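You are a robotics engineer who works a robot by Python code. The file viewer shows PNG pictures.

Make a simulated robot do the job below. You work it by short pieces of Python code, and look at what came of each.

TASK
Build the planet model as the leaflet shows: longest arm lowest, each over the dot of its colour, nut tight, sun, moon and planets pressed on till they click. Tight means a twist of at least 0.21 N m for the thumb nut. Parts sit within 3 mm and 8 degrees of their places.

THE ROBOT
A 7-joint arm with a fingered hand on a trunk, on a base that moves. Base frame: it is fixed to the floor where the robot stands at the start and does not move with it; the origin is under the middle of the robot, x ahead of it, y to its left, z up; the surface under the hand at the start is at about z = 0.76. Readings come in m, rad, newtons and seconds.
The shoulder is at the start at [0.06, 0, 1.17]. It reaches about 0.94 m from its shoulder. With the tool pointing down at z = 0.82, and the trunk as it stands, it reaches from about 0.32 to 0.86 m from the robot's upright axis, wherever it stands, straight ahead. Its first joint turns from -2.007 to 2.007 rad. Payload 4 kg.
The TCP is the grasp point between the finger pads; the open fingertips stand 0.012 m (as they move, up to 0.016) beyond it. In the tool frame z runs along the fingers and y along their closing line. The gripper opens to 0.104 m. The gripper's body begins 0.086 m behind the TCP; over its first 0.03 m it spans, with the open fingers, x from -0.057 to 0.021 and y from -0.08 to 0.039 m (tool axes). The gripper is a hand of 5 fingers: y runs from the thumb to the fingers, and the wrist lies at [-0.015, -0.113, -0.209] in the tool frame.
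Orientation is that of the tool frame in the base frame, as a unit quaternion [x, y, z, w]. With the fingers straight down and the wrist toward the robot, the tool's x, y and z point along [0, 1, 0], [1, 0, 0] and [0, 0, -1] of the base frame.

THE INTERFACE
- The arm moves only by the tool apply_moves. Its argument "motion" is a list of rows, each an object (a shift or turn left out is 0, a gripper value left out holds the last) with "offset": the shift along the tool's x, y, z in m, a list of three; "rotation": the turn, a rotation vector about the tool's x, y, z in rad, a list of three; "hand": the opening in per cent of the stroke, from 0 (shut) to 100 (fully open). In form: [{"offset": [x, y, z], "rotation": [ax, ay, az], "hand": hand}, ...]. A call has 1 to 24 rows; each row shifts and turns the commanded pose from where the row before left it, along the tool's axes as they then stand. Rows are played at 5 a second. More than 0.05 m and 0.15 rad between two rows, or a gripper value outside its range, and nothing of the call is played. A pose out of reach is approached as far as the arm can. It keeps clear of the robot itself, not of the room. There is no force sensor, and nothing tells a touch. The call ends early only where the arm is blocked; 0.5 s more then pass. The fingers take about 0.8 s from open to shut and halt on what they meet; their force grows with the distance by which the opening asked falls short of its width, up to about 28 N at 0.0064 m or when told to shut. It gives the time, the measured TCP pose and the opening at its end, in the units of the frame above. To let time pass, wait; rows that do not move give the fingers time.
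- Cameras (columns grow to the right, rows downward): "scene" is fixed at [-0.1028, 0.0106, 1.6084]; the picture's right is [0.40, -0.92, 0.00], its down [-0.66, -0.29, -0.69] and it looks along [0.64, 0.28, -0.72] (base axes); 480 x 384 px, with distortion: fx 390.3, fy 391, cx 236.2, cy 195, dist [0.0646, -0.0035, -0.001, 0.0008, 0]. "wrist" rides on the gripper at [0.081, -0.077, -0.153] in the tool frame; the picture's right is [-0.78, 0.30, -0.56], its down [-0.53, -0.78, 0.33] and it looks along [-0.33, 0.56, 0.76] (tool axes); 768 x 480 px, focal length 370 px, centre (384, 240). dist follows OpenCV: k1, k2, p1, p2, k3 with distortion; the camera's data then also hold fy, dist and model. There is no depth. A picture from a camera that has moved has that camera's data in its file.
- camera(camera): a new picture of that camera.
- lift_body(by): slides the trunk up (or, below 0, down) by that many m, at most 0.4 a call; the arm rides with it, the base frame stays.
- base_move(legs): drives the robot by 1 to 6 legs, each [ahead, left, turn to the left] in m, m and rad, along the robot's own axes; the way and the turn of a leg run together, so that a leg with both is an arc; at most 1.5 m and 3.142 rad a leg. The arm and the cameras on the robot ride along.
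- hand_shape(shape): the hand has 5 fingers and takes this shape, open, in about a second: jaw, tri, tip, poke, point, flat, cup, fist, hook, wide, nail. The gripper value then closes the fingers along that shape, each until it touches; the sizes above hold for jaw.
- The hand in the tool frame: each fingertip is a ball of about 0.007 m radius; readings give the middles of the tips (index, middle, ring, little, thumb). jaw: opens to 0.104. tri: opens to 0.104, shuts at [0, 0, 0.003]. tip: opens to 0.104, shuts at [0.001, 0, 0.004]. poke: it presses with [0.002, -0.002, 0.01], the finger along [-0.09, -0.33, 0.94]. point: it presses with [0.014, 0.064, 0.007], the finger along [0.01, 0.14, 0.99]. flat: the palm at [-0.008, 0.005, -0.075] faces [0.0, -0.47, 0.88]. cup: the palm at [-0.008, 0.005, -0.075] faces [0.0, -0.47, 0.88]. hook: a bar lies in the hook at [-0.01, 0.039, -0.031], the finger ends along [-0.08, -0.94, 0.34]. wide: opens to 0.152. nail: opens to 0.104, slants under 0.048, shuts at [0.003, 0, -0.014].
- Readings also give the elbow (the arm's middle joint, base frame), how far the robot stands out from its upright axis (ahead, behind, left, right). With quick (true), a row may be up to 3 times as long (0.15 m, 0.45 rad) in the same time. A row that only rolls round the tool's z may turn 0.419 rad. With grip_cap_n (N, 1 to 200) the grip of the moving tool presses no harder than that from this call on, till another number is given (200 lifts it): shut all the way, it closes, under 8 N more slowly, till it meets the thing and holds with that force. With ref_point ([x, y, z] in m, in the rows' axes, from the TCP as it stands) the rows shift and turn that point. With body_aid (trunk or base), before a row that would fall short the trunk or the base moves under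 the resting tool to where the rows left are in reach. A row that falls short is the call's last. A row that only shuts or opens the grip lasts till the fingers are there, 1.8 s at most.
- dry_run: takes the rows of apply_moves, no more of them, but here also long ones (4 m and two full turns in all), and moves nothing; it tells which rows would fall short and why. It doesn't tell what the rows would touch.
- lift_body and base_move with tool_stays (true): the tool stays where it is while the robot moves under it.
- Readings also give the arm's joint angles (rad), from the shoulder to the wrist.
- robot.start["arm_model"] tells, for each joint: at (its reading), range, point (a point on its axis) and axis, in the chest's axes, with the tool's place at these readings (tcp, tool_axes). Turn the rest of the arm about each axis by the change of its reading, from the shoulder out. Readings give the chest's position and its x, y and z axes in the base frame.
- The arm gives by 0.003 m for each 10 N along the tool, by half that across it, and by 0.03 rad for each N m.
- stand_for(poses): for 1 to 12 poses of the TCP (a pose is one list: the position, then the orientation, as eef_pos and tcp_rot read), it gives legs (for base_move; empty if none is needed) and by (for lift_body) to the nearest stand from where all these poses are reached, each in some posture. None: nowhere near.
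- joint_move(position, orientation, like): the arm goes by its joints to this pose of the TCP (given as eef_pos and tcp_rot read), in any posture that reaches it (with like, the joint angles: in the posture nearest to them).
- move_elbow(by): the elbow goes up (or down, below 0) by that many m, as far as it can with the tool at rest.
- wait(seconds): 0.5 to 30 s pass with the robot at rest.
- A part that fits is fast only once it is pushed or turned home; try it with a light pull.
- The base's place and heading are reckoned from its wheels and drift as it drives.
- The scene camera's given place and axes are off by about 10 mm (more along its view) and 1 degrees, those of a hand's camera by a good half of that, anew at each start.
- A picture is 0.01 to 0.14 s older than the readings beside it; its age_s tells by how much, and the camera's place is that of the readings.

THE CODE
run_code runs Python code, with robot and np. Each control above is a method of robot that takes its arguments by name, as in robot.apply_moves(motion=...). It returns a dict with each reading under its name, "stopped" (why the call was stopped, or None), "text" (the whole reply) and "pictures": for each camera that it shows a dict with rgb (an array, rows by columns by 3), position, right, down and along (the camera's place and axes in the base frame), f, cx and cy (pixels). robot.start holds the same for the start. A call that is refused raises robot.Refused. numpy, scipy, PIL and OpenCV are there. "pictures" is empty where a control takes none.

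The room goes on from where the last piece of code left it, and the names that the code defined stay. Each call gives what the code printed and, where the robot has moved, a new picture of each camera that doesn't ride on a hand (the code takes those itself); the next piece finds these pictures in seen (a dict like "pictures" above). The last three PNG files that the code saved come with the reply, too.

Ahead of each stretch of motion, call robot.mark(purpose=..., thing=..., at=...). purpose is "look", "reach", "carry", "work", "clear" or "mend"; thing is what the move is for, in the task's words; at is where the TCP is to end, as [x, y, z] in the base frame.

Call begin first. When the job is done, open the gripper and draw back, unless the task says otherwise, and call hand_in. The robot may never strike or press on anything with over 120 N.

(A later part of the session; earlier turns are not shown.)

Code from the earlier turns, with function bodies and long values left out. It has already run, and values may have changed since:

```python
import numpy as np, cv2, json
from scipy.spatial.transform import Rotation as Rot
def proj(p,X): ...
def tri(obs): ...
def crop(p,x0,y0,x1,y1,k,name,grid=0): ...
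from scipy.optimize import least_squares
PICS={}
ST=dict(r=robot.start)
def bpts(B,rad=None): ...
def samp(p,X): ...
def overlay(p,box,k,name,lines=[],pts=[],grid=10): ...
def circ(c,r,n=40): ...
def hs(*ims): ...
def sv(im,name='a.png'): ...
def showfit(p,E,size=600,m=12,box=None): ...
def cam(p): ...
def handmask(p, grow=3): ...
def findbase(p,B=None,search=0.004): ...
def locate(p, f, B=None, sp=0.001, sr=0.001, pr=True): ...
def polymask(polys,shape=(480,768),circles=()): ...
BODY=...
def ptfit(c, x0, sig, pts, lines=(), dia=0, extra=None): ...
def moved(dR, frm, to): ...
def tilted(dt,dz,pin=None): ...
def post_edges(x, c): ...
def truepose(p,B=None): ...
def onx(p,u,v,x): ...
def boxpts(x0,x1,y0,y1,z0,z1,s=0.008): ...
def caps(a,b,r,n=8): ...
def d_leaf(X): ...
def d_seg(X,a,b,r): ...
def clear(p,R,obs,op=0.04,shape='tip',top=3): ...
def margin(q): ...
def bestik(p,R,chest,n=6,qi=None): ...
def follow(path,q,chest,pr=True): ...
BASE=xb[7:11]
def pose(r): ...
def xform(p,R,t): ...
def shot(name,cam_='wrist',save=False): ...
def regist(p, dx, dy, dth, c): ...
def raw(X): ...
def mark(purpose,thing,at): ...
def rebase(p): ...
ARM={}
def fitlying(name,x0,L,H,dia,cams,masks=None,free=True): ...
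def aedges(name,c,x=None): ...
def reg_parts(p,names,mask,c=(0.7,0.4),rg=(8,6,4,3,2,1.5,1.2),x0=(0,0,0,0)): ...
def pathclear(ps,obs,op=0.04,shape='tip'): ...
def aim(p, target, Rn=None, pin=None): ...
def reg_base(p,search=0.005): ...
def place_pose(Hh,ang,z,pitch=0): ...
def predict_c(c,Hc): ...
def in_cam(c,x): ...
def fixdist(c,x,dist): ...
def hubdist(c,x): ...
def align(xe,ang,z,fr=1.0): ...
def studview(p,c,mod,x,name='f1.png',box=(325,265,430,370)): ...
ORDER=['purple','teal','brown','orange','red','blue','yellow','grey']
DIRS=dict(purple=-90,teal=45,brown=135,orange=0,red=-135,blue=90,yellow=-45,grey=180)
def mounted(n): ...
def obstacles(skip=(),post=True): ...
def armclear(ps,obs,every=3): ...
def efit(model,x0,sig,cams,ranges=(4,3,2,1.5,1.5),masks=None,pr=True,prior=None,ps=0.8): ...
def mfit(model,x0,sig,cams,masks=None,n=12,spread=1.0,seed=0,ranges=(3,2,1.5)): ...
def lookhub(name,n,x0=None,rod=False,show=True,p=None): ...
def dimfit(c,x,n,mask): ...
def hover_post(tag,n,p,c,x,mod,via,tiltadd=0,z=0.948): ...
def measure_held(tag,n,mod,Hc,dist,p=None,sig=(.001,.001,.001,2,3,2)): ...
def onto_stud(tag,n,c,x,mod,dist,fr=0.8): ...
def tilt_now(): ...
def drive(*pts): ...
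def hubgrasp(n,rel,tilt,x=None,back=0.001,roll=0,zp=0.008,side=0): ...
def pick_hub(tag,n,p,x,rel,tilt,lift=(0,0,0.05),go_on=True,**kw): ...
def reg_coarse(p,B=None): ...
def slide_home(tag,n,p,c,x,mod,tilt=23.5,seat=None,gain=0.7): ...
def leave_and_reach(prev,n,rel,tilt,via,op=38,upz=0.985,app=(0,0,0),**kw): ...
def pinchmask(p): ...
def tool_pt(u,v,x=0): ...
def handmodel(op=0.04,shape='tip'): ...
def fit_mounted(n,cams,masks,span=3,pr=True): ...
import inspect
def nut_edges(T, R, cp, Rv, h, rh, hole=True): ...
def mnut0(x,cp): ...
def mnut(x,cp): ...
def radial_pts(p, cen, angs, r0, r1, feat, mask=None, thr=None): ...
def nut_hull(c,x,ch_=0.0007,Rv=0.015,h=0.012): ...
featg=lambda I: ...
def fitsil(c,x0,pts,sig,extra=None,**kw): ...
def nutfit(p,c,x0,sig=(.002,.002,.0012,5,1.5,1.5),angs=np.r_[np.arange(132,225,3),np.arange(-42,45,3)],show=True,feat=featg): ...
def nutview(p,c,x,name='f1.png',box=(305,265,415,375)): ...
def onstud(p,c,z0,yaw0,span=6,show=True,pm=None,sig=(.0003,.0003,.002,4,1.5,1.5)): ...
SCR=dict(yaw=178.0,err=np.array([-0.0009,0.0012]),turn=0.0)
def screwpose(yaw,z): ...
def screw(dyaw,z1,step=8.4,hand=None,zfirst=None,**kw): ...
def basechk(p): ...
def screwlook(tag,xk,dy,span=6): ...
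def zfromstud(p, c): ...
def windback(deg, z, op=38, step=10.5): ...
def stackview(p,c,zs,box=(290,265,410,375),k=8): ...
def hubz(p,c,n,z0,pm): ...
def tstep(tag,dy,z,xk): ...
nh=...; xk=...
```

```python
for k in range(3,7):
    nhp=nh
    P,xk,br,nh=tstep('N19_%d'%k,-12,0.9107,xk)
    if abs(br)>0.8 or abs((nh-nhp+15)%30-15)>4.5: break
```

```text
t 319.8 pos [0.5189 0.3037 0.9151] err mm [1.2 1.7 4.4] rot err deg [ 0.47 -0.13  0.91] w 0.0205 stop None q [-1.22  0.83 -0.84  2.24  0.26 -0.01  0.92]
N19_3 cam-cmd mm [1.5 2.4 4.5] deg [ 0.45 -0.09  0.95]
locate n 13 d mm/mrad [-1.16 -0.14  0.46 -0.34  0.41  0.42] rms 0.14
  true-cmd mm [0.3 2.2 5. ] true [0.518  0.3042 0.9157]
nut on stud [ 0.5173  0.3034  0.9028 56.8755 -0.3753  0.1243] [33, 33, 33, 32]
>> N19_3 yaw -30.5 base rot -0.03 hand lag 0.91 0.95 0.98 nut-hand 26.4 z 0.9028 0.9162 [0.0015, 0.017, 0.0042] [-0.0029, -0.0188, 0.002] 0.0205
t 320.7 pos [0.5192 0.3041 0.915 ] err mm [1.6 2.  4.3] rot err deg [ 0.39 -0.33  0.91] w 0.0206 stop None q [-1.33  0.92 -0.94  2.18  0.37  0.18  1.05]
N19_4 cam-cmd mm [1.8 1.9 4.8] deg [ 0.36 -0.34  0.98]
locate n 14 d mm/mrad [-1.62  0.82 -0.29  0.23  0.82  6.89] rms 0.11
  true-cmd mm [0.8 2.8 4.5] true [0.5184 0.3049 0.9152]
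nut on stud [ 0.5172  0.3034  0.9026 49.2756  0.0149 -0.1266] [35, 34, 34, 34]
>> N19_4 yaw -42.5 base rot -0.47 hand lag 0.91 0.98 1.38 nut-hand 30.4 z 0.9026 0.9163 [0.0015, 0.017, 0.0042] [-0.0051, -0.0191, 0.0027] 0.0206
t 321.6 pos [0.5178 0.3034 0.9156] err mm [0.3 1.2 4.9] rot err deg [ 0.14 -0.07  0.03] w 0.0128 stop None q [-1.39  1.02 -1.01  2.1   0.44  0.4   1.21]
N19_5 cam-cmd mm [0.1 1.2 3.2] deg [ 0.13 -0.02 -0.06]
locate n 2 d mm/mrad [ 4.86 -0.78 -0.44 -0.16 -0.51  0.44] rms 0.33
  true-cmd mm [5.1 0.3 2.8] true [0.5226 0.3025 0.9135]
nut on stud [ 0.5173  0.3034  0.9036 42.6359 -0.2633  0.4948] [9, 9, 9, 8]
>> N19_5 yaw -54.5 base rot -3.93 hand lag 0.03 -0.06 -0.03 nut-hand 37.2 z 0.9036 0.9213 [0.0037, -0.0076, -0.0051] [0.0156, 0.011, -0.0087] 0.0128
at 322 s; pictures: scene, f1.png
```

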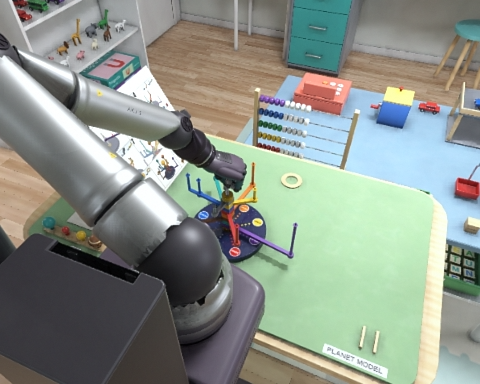

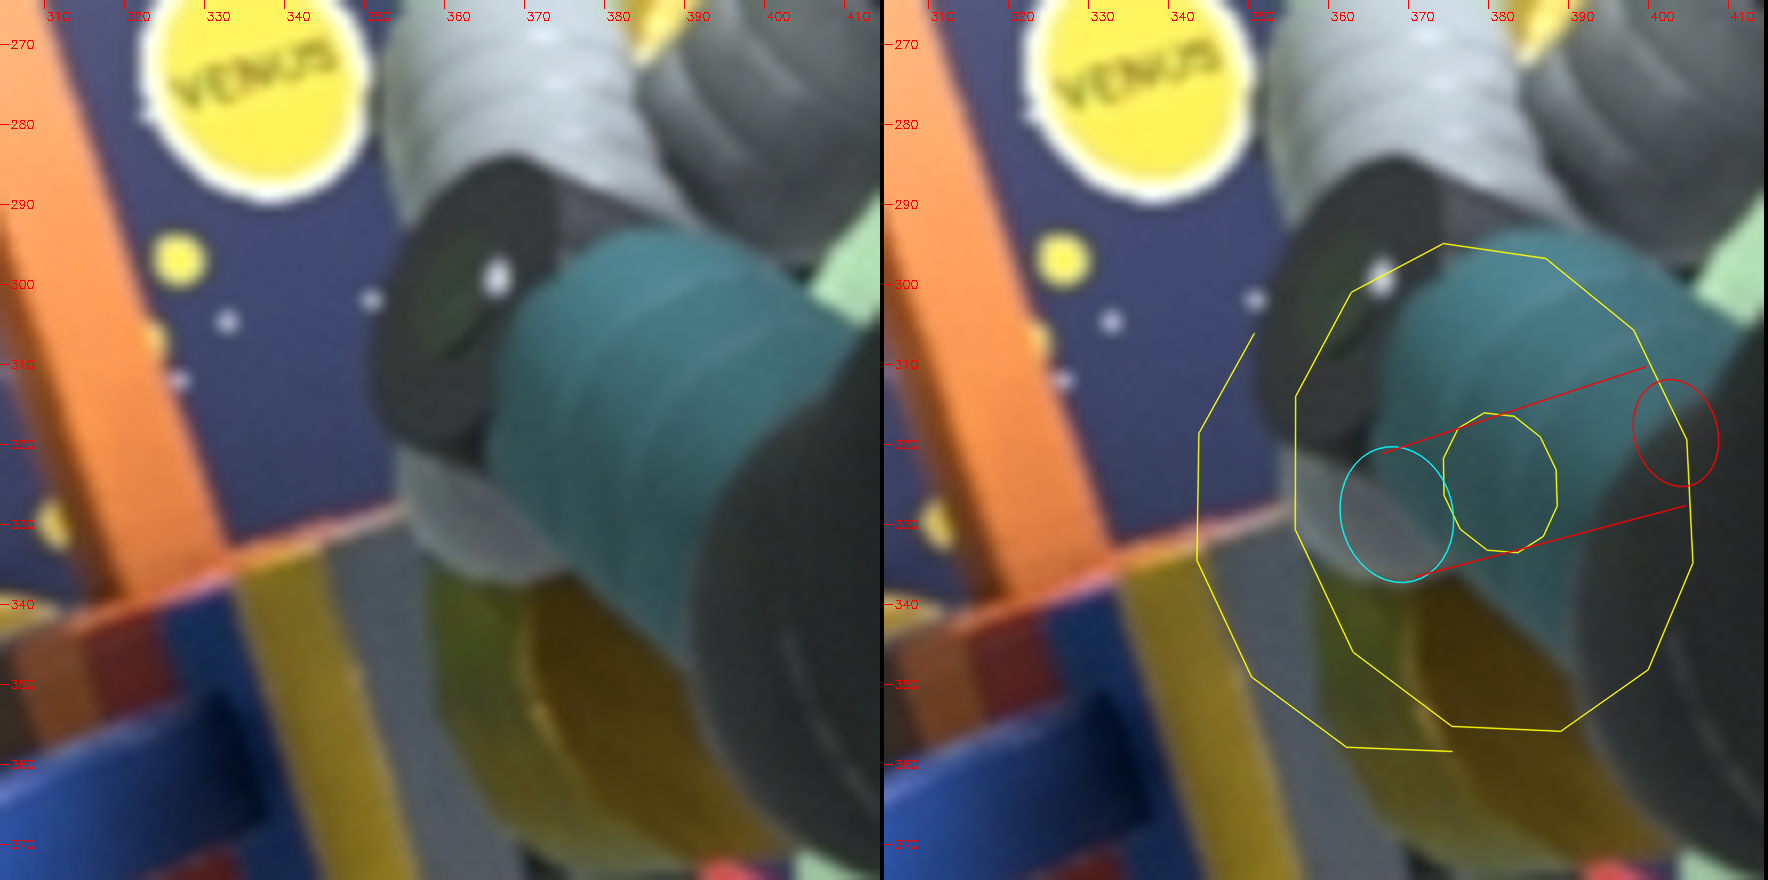

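```python
P=PICS['N19_5'];Pn=shot('N20');S=shot('S20','scene');print(ST['r']['text'])
sv(np.vstack([hs(PICS['N19_4']['rgb'],Pn['rgb'])]),'f1.png')
sv(hs(crop(PICS['S'],170,140,320,280,6,None,10),crop(S,170,140,320,280,6,None,10)),'f2.png')
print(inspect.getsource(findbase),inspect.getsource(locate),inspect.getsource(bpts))
```

```text
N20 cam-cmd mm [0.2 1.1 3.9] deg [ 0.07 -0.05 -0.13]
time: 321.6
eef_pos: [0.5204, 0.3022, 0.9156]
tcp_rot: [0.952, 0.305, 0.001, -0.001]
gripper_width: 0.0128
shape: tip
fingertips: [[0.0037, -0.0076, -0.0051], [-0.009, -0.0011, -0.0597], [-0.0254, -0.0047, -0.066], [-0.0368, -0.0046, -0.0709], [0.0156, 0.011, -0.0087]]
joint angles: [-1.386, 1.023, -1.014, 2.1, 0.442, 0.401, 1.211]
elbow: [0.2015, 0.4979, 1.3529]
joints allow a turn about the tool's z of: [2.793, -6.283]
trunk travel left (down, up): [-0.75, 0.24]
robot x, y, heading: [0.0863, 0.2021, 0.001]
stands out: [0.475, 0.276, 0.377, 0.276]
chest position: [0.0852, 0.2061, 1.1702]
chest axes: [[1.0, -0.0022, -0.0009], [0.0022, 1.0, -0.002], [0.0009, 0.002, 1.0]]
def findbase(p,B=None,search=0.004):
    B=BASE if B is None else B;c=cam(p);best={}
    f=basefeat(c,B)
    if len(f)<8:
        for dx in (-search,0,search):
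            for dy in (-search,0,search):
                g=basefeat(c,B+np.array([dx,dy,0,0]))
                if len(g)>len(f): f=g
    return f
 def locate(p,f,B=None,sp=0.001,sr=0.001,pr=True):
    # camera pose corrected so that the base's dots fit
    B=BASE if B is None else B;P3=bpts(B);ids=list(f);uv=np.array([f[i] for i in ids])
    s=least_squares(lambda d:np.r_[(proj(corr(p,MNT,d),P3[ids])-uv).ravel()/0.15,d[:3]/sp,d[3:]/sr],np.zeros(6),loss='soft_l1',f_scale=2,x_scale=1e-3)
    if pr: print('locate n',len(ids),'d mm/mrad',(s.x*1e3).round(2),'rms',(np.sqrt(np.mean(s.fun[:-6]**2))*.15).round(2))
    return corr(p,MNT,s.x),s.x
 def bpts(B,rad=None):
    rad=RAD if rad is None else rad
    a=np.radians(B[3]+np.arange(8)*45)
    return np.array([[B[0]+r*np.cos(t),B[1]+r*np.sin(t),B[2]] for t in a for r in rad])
at 322 s; pictures: f1.png, f2.png
```

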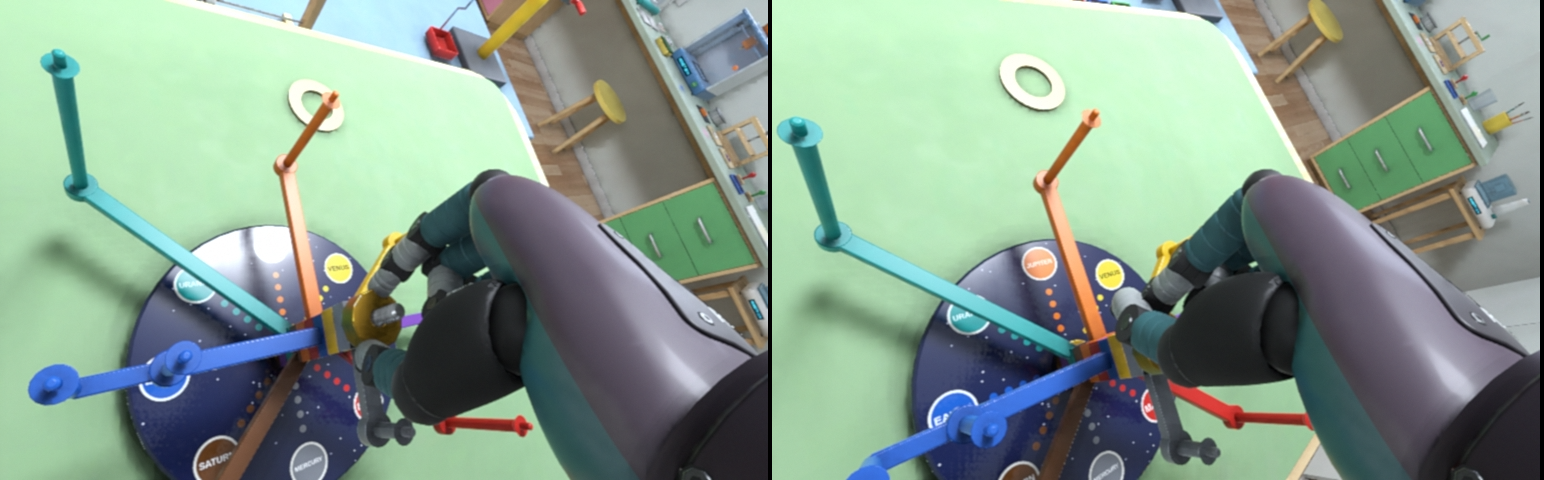

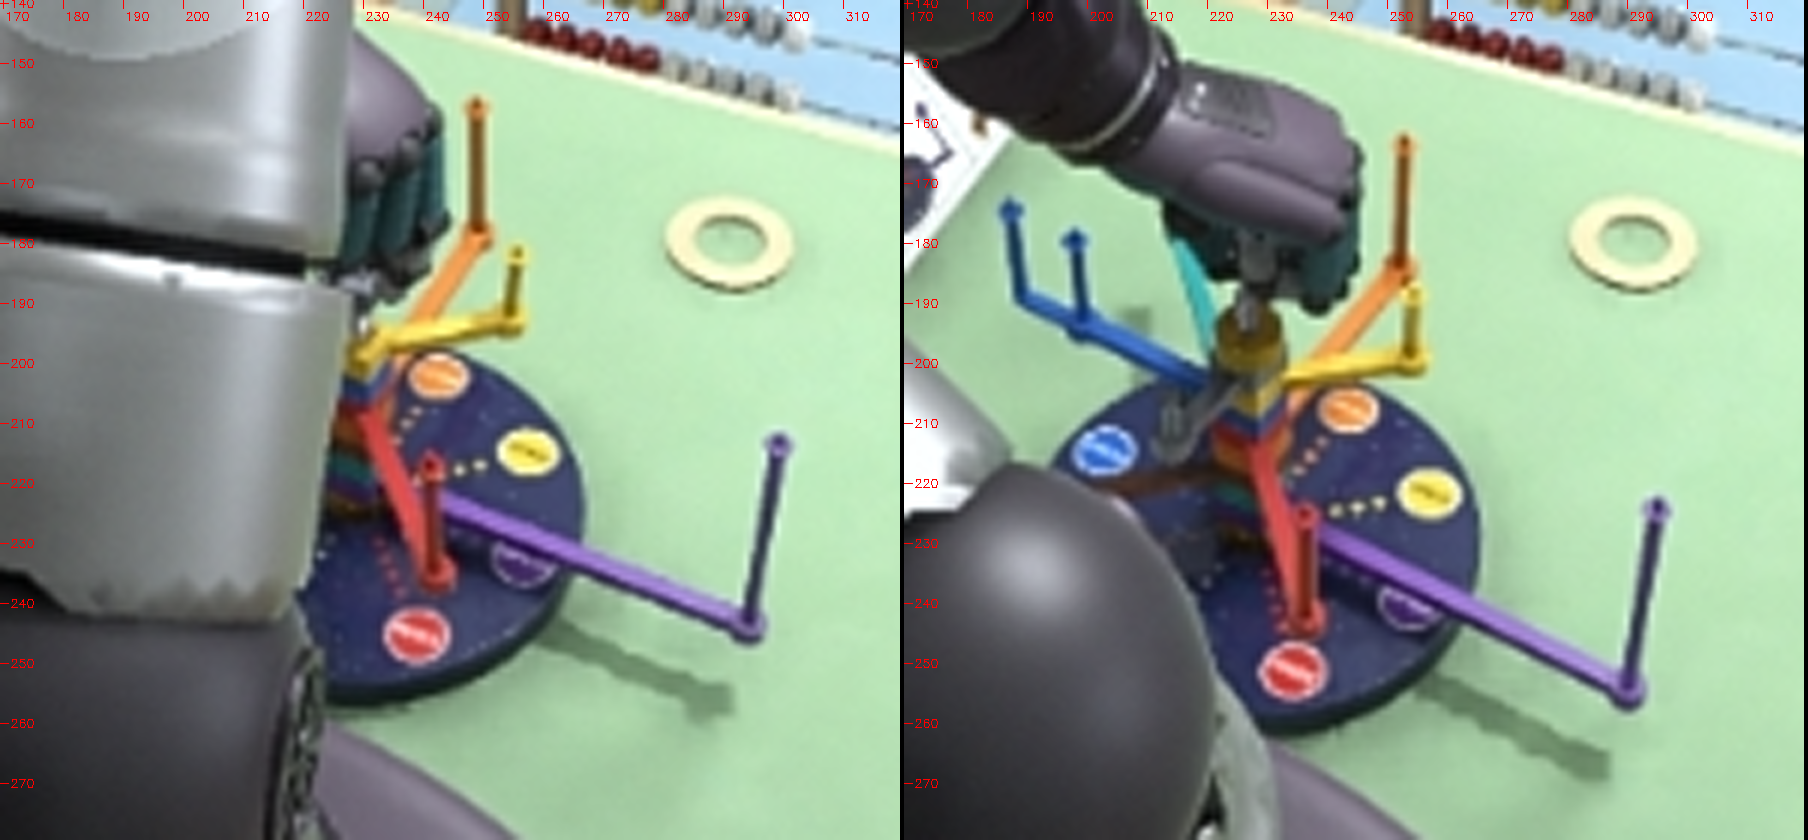

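```python
BASE_OLD=BASE.copy()
c=cam(Pn);best=[]
for dx in np.arange(-0.032,0.0,0.003):
  for dy in np.arange(-0.012,0.02,0.003):
    for dt in (-9,-6,-3,0):
        B=BASE_OLD+np.array([dx,dy,0,dt]);P3=bpts(B);I=samp(c,P3);Io=samp(c,P3+[0.0035,0.0035,0])
        k=np.arange(40)%5<4;s=np.nansum(np.clip(np.linalg.norm(I-Io,axis=1),0,80)[k]*(np.linalg.norm(Io-[50,55,100],axis=1)<55)[k]);best.append((s,B))
best.sort(key=lambda a:-a[0]);print(best[:3])
def fitbase(p,B0,c=None,tilt=False):
    c=cam(p) if c is None else c;B=B0.copy()
    for it in range(2):
        f=findbase(p,B);ids=list(f);uv=np.array([f[i] for i in ids])
        def res(x):
            P3=bpts(x[:4])[ids]
            if tilt: P3=(P3-x[:3])@Rot.from_rotvec(np.radians([x[4],x[5],0])).as_matrix().T+x[:3]
            return np.r_[(proj(c,P3)-uv).ravel()/0.15,(x[2]-BASE_OLD[2])/0.002,x[4:]/5]
        s=least_squares(res,np.r_[B,0,0],loss='soft_l1',x_scale=[1e-3,1e-3,1e-3,.1,.1,.1]);B=s.x[:4]
    print('base n',len(ids),s.x,'rms',np.sqrt(np.mean(s.fun[:-3]**2))*.15);return B
B1=fitbase(Pn,best[0][1]);fitbase(Pn,B1,tilt=True);B2=fitbase(P,B1)
fitbase(PICS['N19_3'],BASE_OLD,tilt=True)
sv(overlay(c,(100,200,480,480),4,None,[circ(B1[:3],0.085)],pts=list(bpts(B1))),'f1.png')
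```

```text
[(np.float32(1718.0286), array([ 0.5003,  0.3006,  0.7879, -9.7561])), (np.float32(1268.0614), array([ 0.5003,  0.3006,  0.7879, -6.7561])), (np.float32(1158.029), array([ 0.5033,  0.3006,  0.7879, -6.7561]))]
base n 16 [ 0.5012  0.2996  0.7876 -9.3604  0.      0.    ] rms 0.1010028631594262
base n 16 [ 0.5011  0.2996  0.7876 -9.3064 -0.1297 -0.1859] rms 0.0922313942285963
base n 16 [ 0.5015  0.3006  0.7872 -9.3174  0.      0.    ] rms 0.10701823694168024
base n 13 [ 0.5185  0.3038  0.7877 -3.7509  0.2895 -0.1895] rms 0.1374349207047367
at 322 s; pictures: f1.png
```

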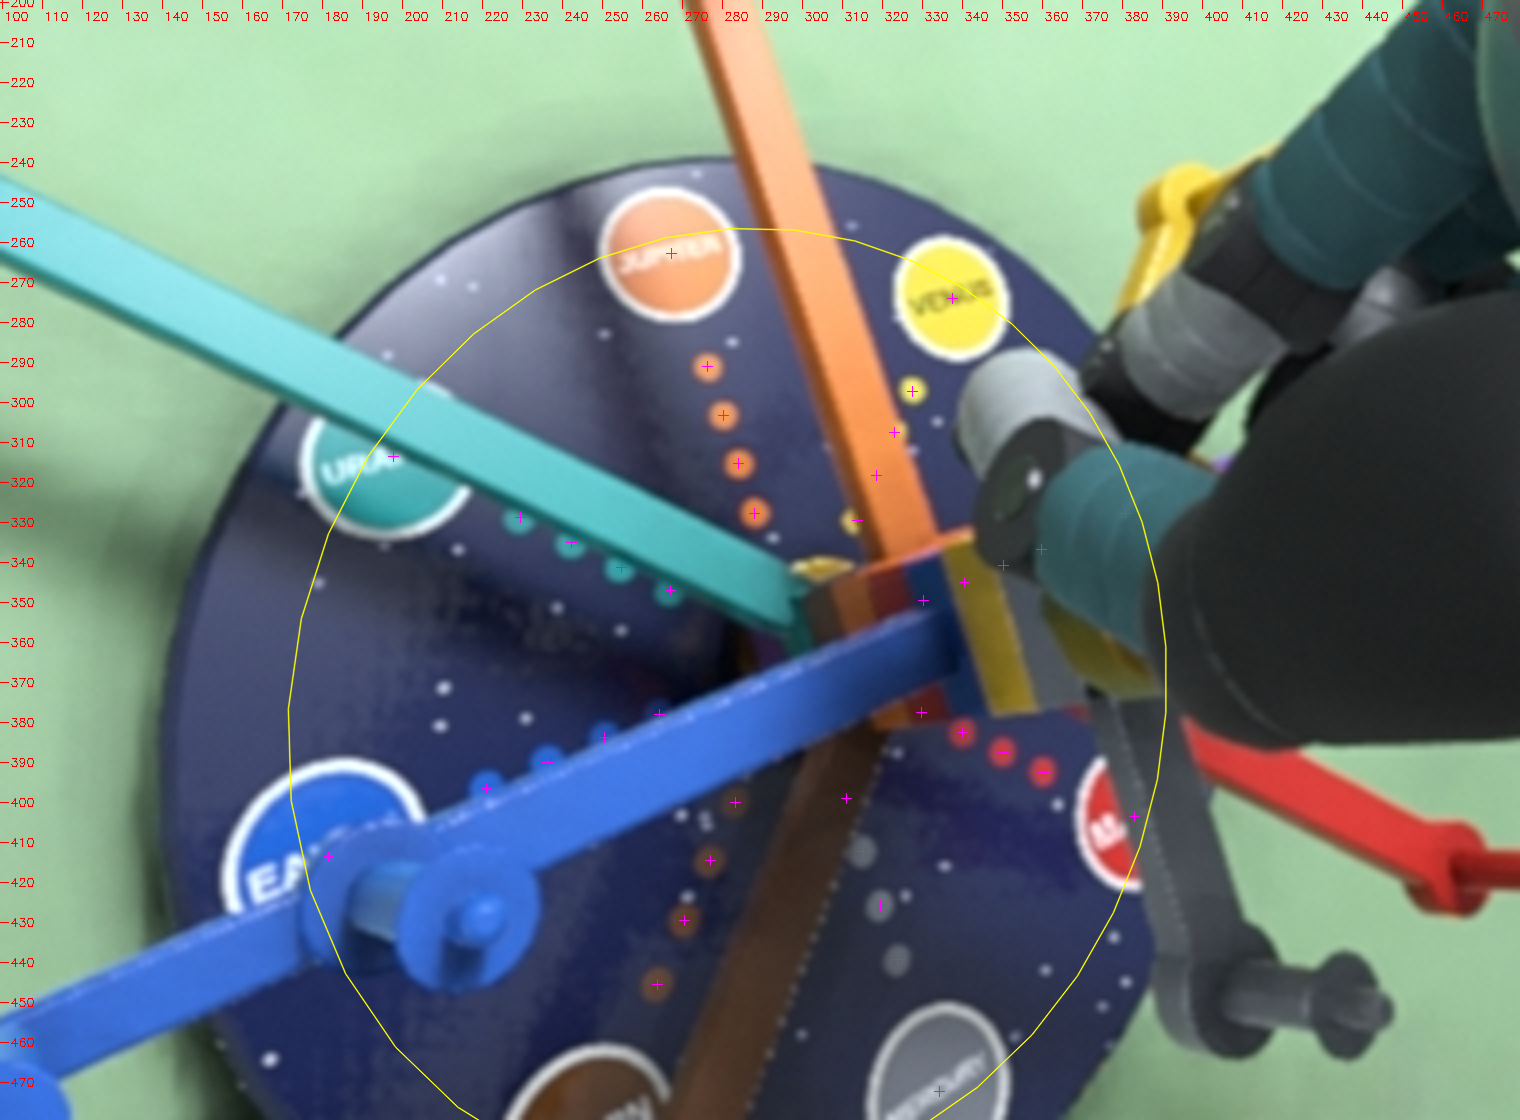

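```python
BASE[:]=[0.5008,0.3003,0.7879,-9.33]
for n in ORDER:
    ARM[n]['x']=np.r_[BASE[:2],0.801+0.01275*ORDER.index(n),BASE[3]+DIRS[n],0,0]
PL0={'sun':(0.315,0.245,0.82),'moon':(0.32,0.32,0.8),'Jupiter':(0.318,0.39,0.81),'Earth':(0.318,0.44,0.8),'Neptune':(0.318,0.49,0.8),'Mercury':(0.318,0.54,0.8),'Saturn':(0.318,0.60,0.81),'Venus':(0.318,0.66,0.8),'Mars':(0.318,0.71,0.8),'Uranus':(0.318,0.76,0.8)}
hm=polymask([np.array(BODY)])
for k,X in PL0.items():
    o=[]
    for n,p in PICS.items():
        if 'dist' in p: continue
        c=cam(p);X=np.array(X);d=(X-c['position'])@c['along']
        if d<0.05: continue
        u=proj(c,X)
        if 10<u[0]<758 and 10<u[1]<470 and not hm[int(u[1]),int(u[0])]: o.append((round(np.linalg.norm(X-c['position']),2),n))
    print(k,sorted(o)[:14])
```

```text
sun [(np.float64(0.32), 'N14_0'), (np.float64(0.32), 'N16_0'), (np.float64(0.32), 'N18_0'), (np.float64(0.34), 'A2'), (np.float64(0.36), 'N15'), (np.float64(0.36), 'N15b'), (np.float64(0.36), 'N16_8'), (np.float64(0.36), 'N17'), (np.float64(0.36), 'N17b'), (np.float64(0.37), 'N13'), (np.float64(0.37), 'N14_9'), (np.float64(0.37), 'N9_1'), (np.float64(0.37), 'N9_2'), (np.float64(0.37), 'N9_3')]
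moon [(np.float64(0.3), 'F8b'), (np.float64(0.3), 'F8c'), (np.float64(0.3), 'G5b'), (np.float64(0.3), 'G5c'), (np.float64(0.3), 'I5a'), (np.float64(0.31), 'F8a'), (np.float64(0.31), 'I5b'), (np.float64(0.31), 'I5c'), (np.float64(0.31), 'N14_1'), (np.float64(0.31), 'N18_1'), (np.float64(0.33), 'G5a'), (np.float64(0.33), 'I4'), (np.float64(0.34), 'F7'), (np.float64(0.35), 'N16_0')]
Jupiter [(np.float64(0.32), 'F8b'), (np.float64(0.32), 'F8c'), (np.float64(0.32), 'G5c'), (np.float64(0.32), 'I5a'), (np.float64(0.33), 'F8a'), (np.float64(0.33), 'G5b'), (np.float64(0.33), 'I5b'), (np.float64(0.33), 'I5c'), (np.float64(0.33), 'N10'), (np.float64(0.33), 'N14_1'), (np.float64(0.33), 'N16_1'), (np.float64(0.33), 'N18_1'), (np.float64(0.35), 'G5a'), (np.float64(0.35), 'I4')]
Earth [(np.float64(0.35), 'F8c'), (np.float64(0.36), 'F8a'), (np.float64(0.36), 'F8b'), (np.float64(0.36), 'G5b'), (np.float64(0.36), 'G5c'), (np.float64(0.36), 'I5a'), (np.float64(0.36), 'N10'), (np.float64(0.36), 'N16_1'), (np.float64(0.37), 'I5b'), (np.float64(0.37), 'I5c'), (np.float64(0.37), 'N14_1'), (np.float64(0.37), 'N18_1'), (np.float64(0.38), 'G5a'), (np.float64(0.38), 'I4')]
Neptune [(np.float64(0.39), 'F8a'), (np.float64(0.39), 'F8b'), (np.float64(0.39), 'F8c'), (np.float64(0.39), 'G5b'), (np.float64(0.39), 'G5c'), (np.float64(0.39), 'I5a'), (np.float64(0.39), 'N10'), (np.float64(0.39), 'N16_1'), (np.float64(0.4), 'I5b'), (np.float64(0.4), 'I5c'), (np.float64(0.4), 'N14_1'), (np.float64(0.4), 'N18_1'), (np.float64(0.41), 'G5a'), (np.float64(0.41), 'I4')]
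Mercury [(np.float64(0.42), 'F8a'), (np.float64(0.42), 'F8b'), (np.float64(0.42), 'F8c'), (np.float64(0.42), 'G5b'), (np.float64(0.42), 'G5c'), (np.float64(0.42), 'I5a'), (np.float64(0.43), 'I5b'), (np.float64(0.43), 'I5c'), (np.float64(0.43), 'N14_1'), (np.float64(0.44), 'G5a'), (np.float64(0.44), 'I4'), (np.float64(0.44), 'N18_1'), (np.float64(0.45), 'F7'), (np.float64(0.46), 'I3')]
Saturn [(np.float64(0.3), 'H2b'), (np.float64(0.47), 'I5b'), (np.float64(0.48), 'G5a'), (np.float64(0.49), 'F7'), (np.float64(0.5), 'F6'), (np.float64(0.5), 'G4'), (np.float64(0.5), 'I3'), (np.float64(0.51), 'G3'), (np.float64(0.51), 'N16_0'), (np.float64(0.52), 'N14_0'), (np.float64(0.52), 'N18_0'), (np.float64(0.58), 'L1'), (np.float64(0.61), 'D6'), (np.float64(0.71), 'D1')]
Venus [(np.float64(0.55), 'F6'), (np.float64(0.55), 'G4'), (np.float64(0.55), 'I3'), (np.float64(0.56), 'G3'), (np.float64(0.57), 'N14_0'), (np.float64(0.57), 'N16_0'), (np.float64(0.57), 'N18_0'), (np.float64(0.63), 'L1'), (np.float64(0.65), 'D6'), (np.float64(0.76), 'D1')]
Mars [(np.float64(0.59), 'F6'), (np.float64(0.59), 'G4'), (np.float64(0.6), 'G3'), (np.float64(0.61), 'N14_0'), (np.float64(0.61), 'N16_0'), (np.float64(0.61), 'N18_0'), (np.float64(0.66), 'L1'), (np.float64(0.69), 'D6'), (np.float64(0.81), 'D1')]
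Uranus [(np.float64(0.65), 'N14_0'), (np.float64(0.65), 'N16_0'), (np.float64(0.65), 'N18_0'), (np.float64(0.7), 'L1'), (np.float64(0.73), 'D6'), (np.float64(0.85), 'D1')]
at 322 s; pictures: none, as the robot has not moved
```

```python
sv(np.vstack([hs(PICS['F8c']['rgb'],PICS['N14_0']['rgb']),hs(PICS['I3']['rgb'],PICS['H2b']['rgb']),hs(PICS['A2']['rgb'],PICS['L1']['rgb'])]),'f1.png')
sv(crop(PICS['N14_0'],0,0,560,240,3,None,20),'f2.png')
sv(crop(PICS['F8c'],0,0,520,260,3,None,20),'f3.png')
```

```text
at 322 s; pictures: f1.png, f2.png, f3.png
```

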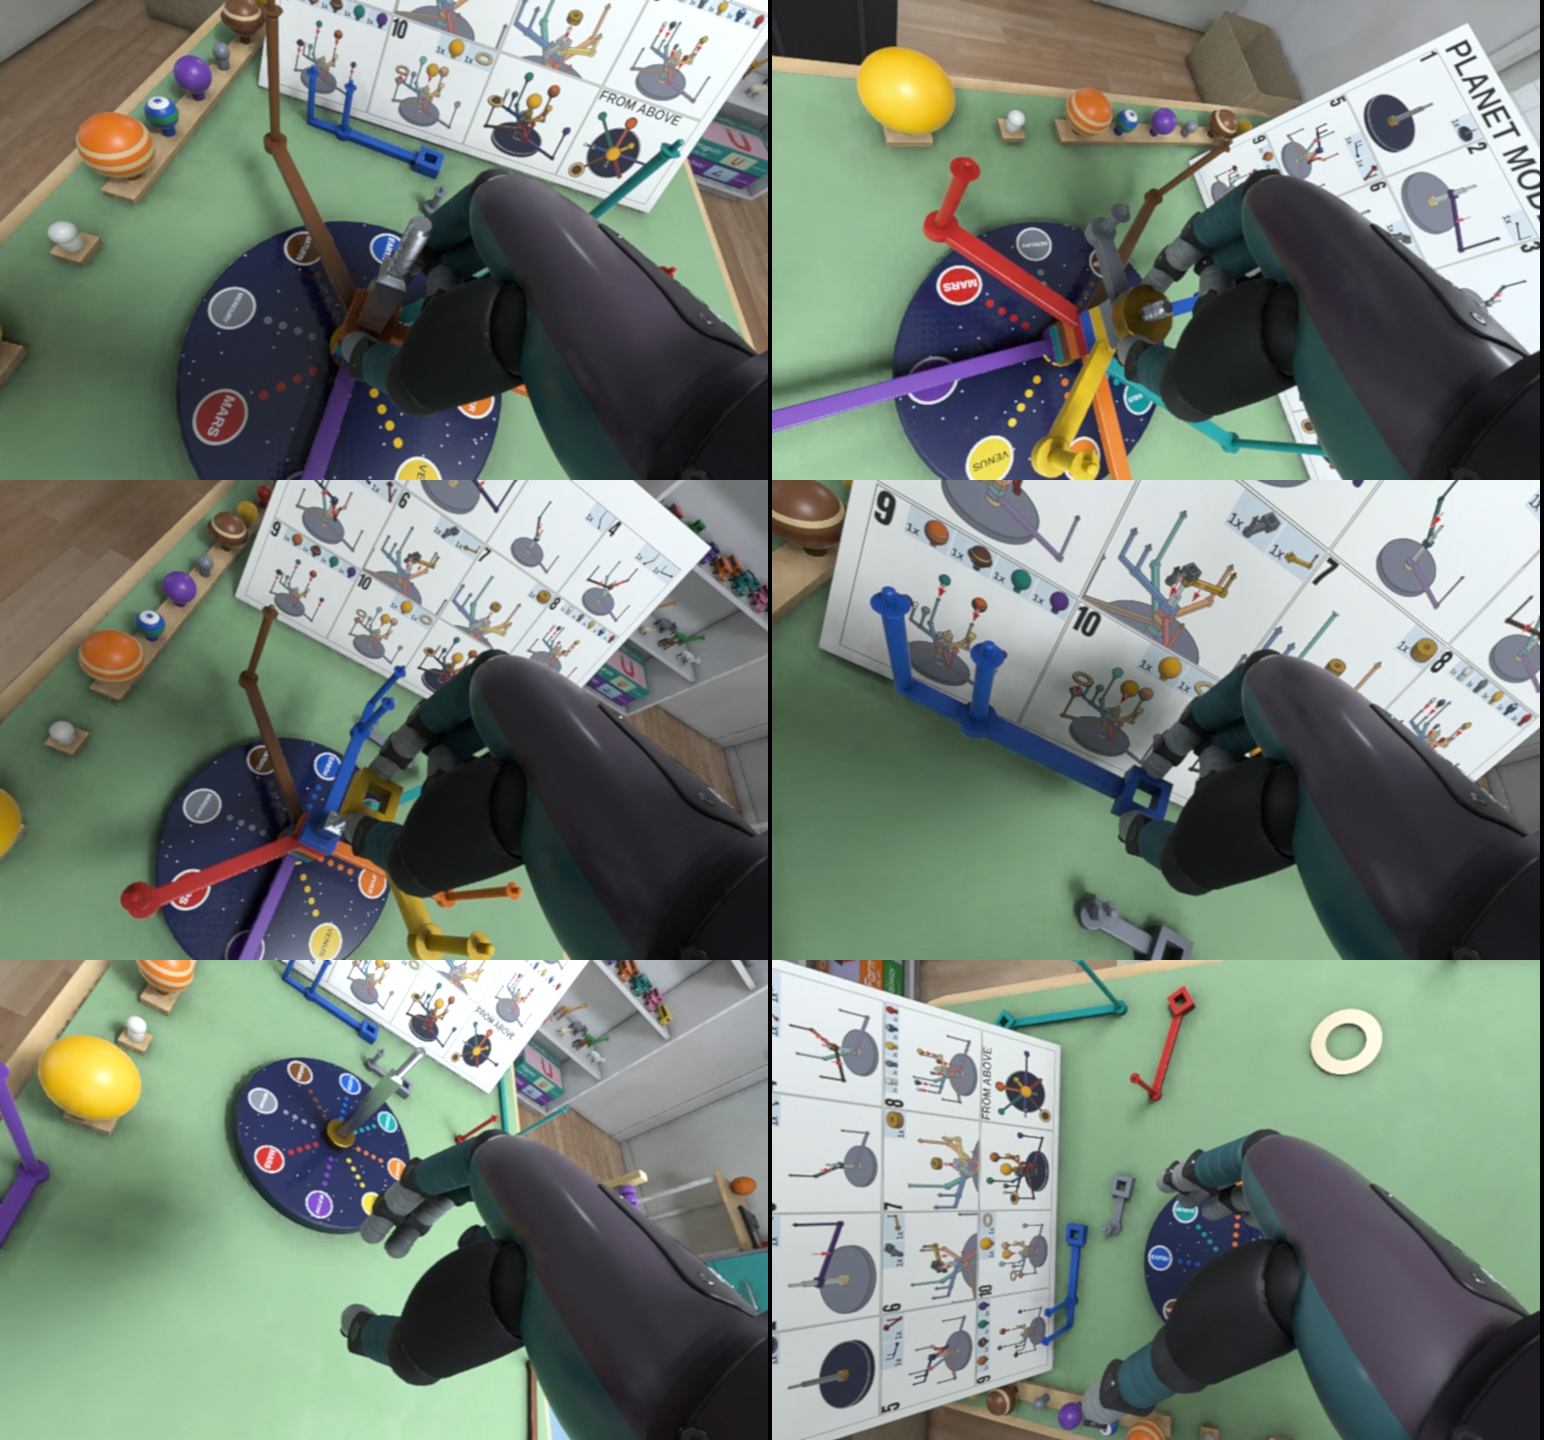

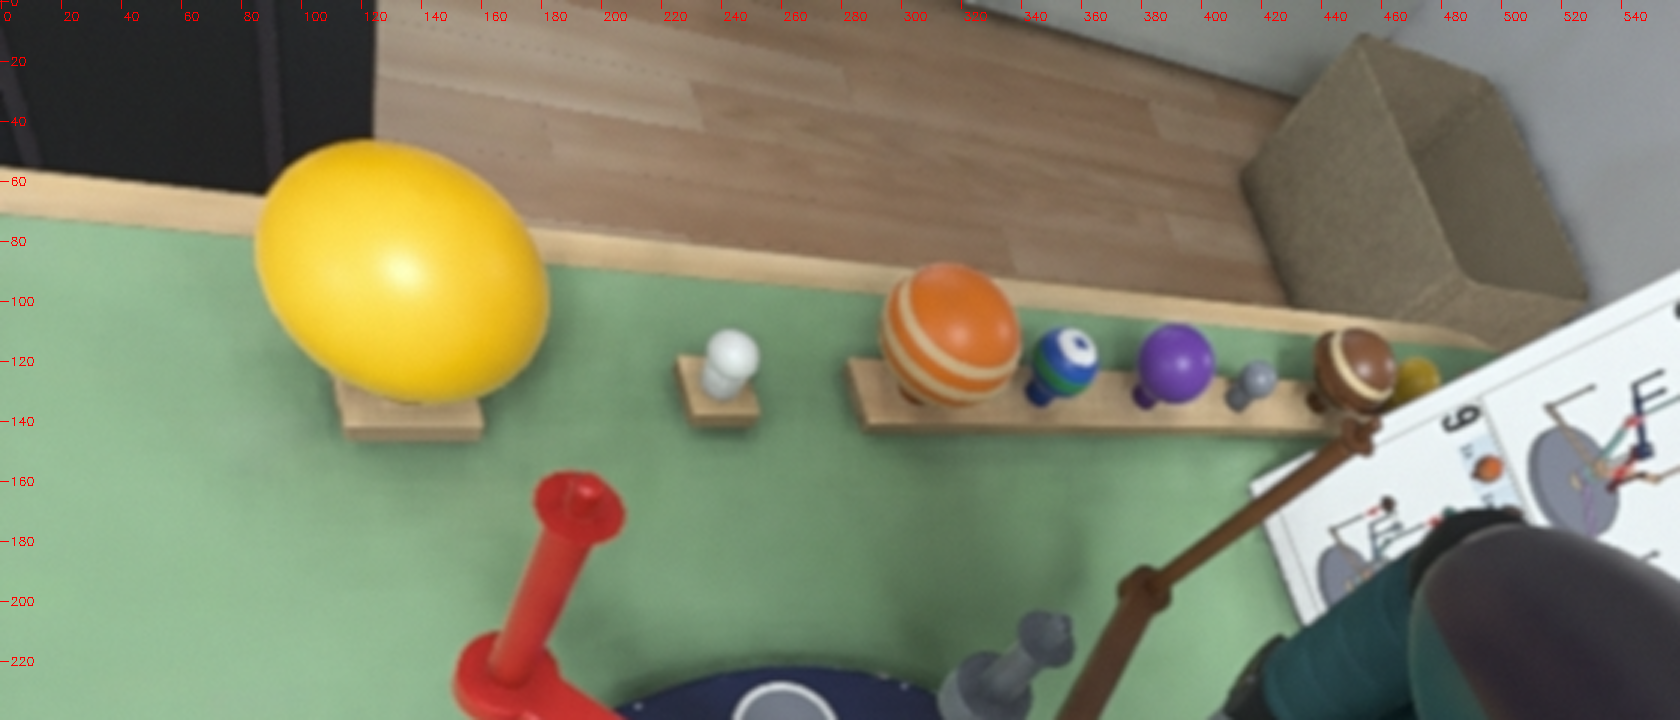

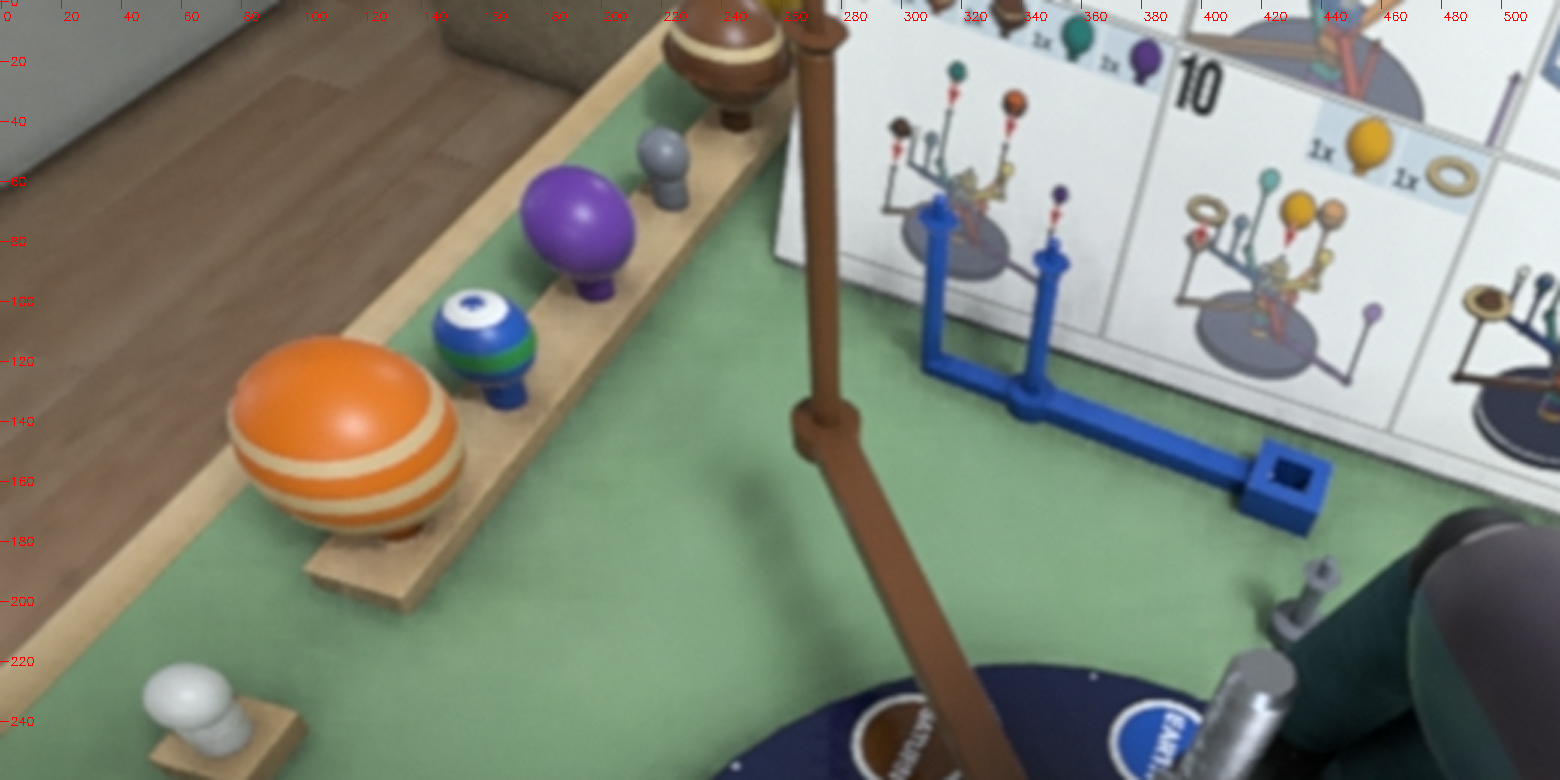

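```python
LC={}
def lcam(n,B=None):
    if n not in LC:
        p=PICS[n];B=BASE_OLD if B is None else B;f=findbase(p,B)
        LC[n]=locate(p,f,B,pr=False)[0] if len(f)>=6 else cam(p)
        if len(f)<6: print(n,'not located')
    return LC[n]
def sphE(cp,cen,r,n=24):
    cen=np.array(cen);d=cen-cp;D=np.linalg.norm(d);d=d/D;a=np.cross(d,[0,0,1.]);a/=np.linalg.norm(a);b=np.cross(d,a)
    t=np.linspace(0,2*np.pi,n+1)[:,None];rr=r/np.sqrt(1-(r/D)**2)*(1+0.5*(1/np.cos(np.pi/n)-1)*1.3);P=cen+rr*(np.cos(t)*a+np.sin(t)*b)
    return [P[i:i+2] for i in range(n)]
msph=lambda x,cp:sphE(cp,x[:3],x[3])
obs={'sun':[('N14_0',134,90),('A2',90,117),('N4',306,139)],'moon':[('N14_0',244,118),('F8c',62,231),('A2',135,66)],
'Jupiter':[('N14_0',317,111),('F8c',115,145),('I3',111,175)],'Earth':[('N14_0',355,120),('F8c',161,112),('I3',150,142)],
'Neptune':[('N14_0',391.5,121),('F8c',192.5,74),('I3',179,107)],'Mercury':[('N14_0',419,126),('F8c',221,51),('I3',204,84)],'Saturn':[('N14_0',451.5,123),('I3',227,49),('L1',229,439)]}
R0s={'sun':0.028,'moon':0.007,'Jupiter':0.021,'Earth':0.011,'Neptune':0.014,'Mercury':0.007,'Saturn':0.018}
PL={};ims=[]
for k,o in obs.items():
    X,e=tri([(lcam(n),u,v) for n,u,v in o]);cs=[lcam(n) for n,_,_ in o]
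    x=np.r_[X,R0s[k]];x=efit(msph,x,[.003,.003,.003,.003],cs,ranges=(6,4,3,2,1.5),pr=False);x=efit(msph,x,[.003,.003,.003,.003],cs,ranges=(2,1.5));PL[k]=x;print(k,X,e)
    ims.append(hs(*[cv2.resize(showfit(c,msph(x,c['position']),300,m=10),(250,250)) for c in cs]))
sv(np.vstack([hs(ims[0],ims[1]),hs(ims[2],ims[3]),hs(ims[4],ims[5]),hs(ims[6],ims[6]*0)]),'f1.png')
```

```text
fit [0.322  0.2431 0.816  0.028 ] sd [0.0001 0.     0.0001 0.    ] med 0.25 269
sun [0.3208 0.2428 0.816 ] [array([1.5, 0.4]), array([0.4, 1.5]), array([ 0.3, -0.8])]
fit [0.3224 0.3231 0.7925 0.0069] sd [0.0001 0.0001 0.0002 0.    ] med 0.15 70
moon [0.3212 0.3239 0.7908] [array([-0.2, -0. ]), array([0.6, 0.8]), array([-0.2, -0.9])]
fit [0.3212 0.3885 0.8078 0.0209] sd [0.0002 0.0002 0.0002 0.    ] med 0.29 170
Jupiter [0.3188 0.3905 0.8047] [array([-0.7, -0.2]), array([ 0.6, -0.7]), array([0.1, 0.1])]
fit [0.3224 0.4383 0.7975 0.0116] sd [0.0003 0.0004 0.0005 0.0001] med 0.2 67
Earth [0.3209 0.4402 0.7962] [array([-0.2,  0.2]), array([ 0.3, -0.6]), array([-0.3,  0.1])]
fit [0.3219 0.4892 0.7995 0.0146] sd [0.0003 0.0004 0.0004 0.0001] med 0.16 83
Neptune [0.3216 0.4892 0.7992] [array([-0.2,  0.1]), array([-0.2, -0.2]), array([ 0.2, -0.1])]
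fit [0.3237 0.5363 0.7945 0.0078] sd [0.0004 0.0008 0.0006 0.0001] med 0.13 68
Mercury [0.3245 0.5342 0.7963] [array([-0.5,  0.2]), array([-0.8, -0.2]), array([ 1. , -0.3])]
fit [0.323  0.5884 0.8038 0.0179] sd [0.0003 0.0006 0.0006 0.0001] med 0.27 70
Saturn [0.322  0.5888 0.8035] [array([-0.5, -0.1]), array([0.7, 0. ]), array([-0.2,  0.2])]
at 322 s; pictures: f1.png
```

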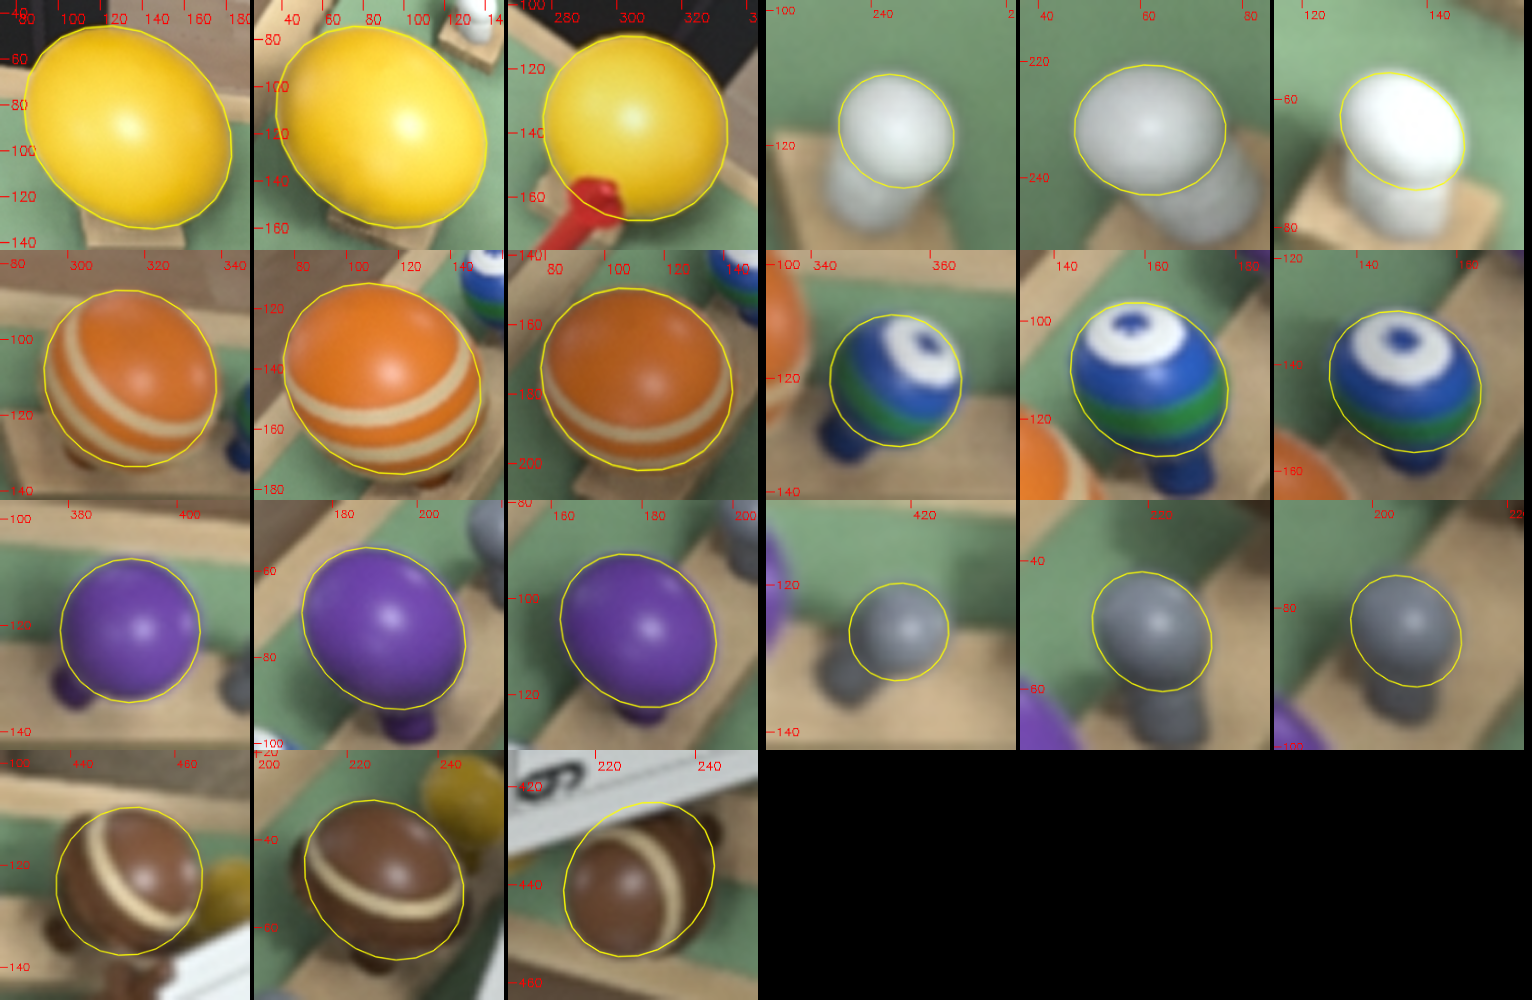

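```python
PL['Venus']=np.array([0.3225,0.6385,0.797,0.011]);PL['Mars']=np.array([0.3225,0.6885,0.795,0.009]);PL['Uranus']=np.array([0.3225,0.7385,0.801,0.015])
PINS={'Mercury':('grey',0.052),'Venus':('yellow',0.069),'Earth':('blue',0.0868),'moon':('blue',0.118),'Mars':('red',0.1044),'Jupiter':('orange',0.1246),'Saturn':('brown',0.1446),'Uranus':('teal',0.165),'Neptune':('purple',0.182)}
def pin0(k,B):
    n,L=PINS[k];a=np.radians(B[3]+DIRS[n]);return np.array([B[0]+L*np.cos(a),B[1]+L*np.sin(a),0.919])
late=[n for n in PICS if n.startswith(('N16','N17','N18','N19'))and n!='N19_5']
for k in PINS:
    o=[]
    for n in late:
        c=cam(PICS[n]);X=pin0(k,BASE_OLD)
        if (X-c['position'])@c['along']<0.05: continue
        u=proj(c,X)
        if 15<u[0]<750 and 15<u[1]<465 and not handmask(PICS[n],8)[int(u[1]),int(u[0])]: o.append(n)
    print(k,o)
ims=[]
for k,ns in (('Mercury',['N18_0','N18_1','N18_2','N19_3','N19_4']),('Venus',['N17b','N18_0','N16_6','N16_7','N16_8']),('Earth',['N18_2','N18_3','N19_0','N19_2','N19_4'])):
    row=[]
    for n in ns:
        c=lcam(n);u=proj(c,pin0(k,BASE_OLD)).astype(int);u=np.clip(u,[30,30],[738,450]);row.append(crop(c,u[0]-30,u[1]-30,u[0]+30,u[1]+30,6,None,10))
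    ims.append(hs(*row))
sv(np.vstack(ims),'f1.png')
p=PICS['J2'];sv(hs(crop(p,460,65,530,135,10,None,10),crop(p,635,135,715,250,7,None,10)),'f2.png')
```

```text
Mercury ['N16_0', 'N16_1', 'N16_2', 'N16_3', 'N16_4', 'N16_7', 'N18_0', 'N18_1', 'N18_2', 'N18_3', 'N19_0', 'N19_1', 'N19_2', 'N19_3']
Venus ['N16_1', 'N16_5', 'N16_6', 'N16_7', 'N16_8', 'N17', 'N17b']
Earth ['N16_2', 'N16_3', 'N16_4', 'N18_2', 'N18_3', 'N19_0', 'N19_1', 'N19_2', 'N19_3', 'N19_4']
moon ['N16_1', 'N16_2', 'N16_3', 'N16_4', 'N18_1', 'N18_2', 'N18_3', 'N19_0', 'N19_1', 'N19_2', 'N19_3', 'N19_4']
Mars ['N16_0', 'N16_1', 'N16_4', 'N16_7', 'N16_8', 'N17', 'N17b', 'N18_0', 'N18_1', 'N19_3', 'N19_4']
Jupiter ['N16_4', 'N16_5', 'N16_6', 'N18_1', 'N19_0', 'N19_1', 'N19_2', 'N19_3', 'N19_4']
Saturn ['N16_0', 'N16_1', 'N16_2', 'N18_0', 'N18_1', 'N18_2']
Uranus ['N16_2', 'N16_3', 'N16_4', 'N18_3', 'N19_0', 'N19_1', 'N19_2', 'N19_3', 'N19_4']
Neptune ['N16_6']
at 322 s; pictures: f1.png, f2.png
```

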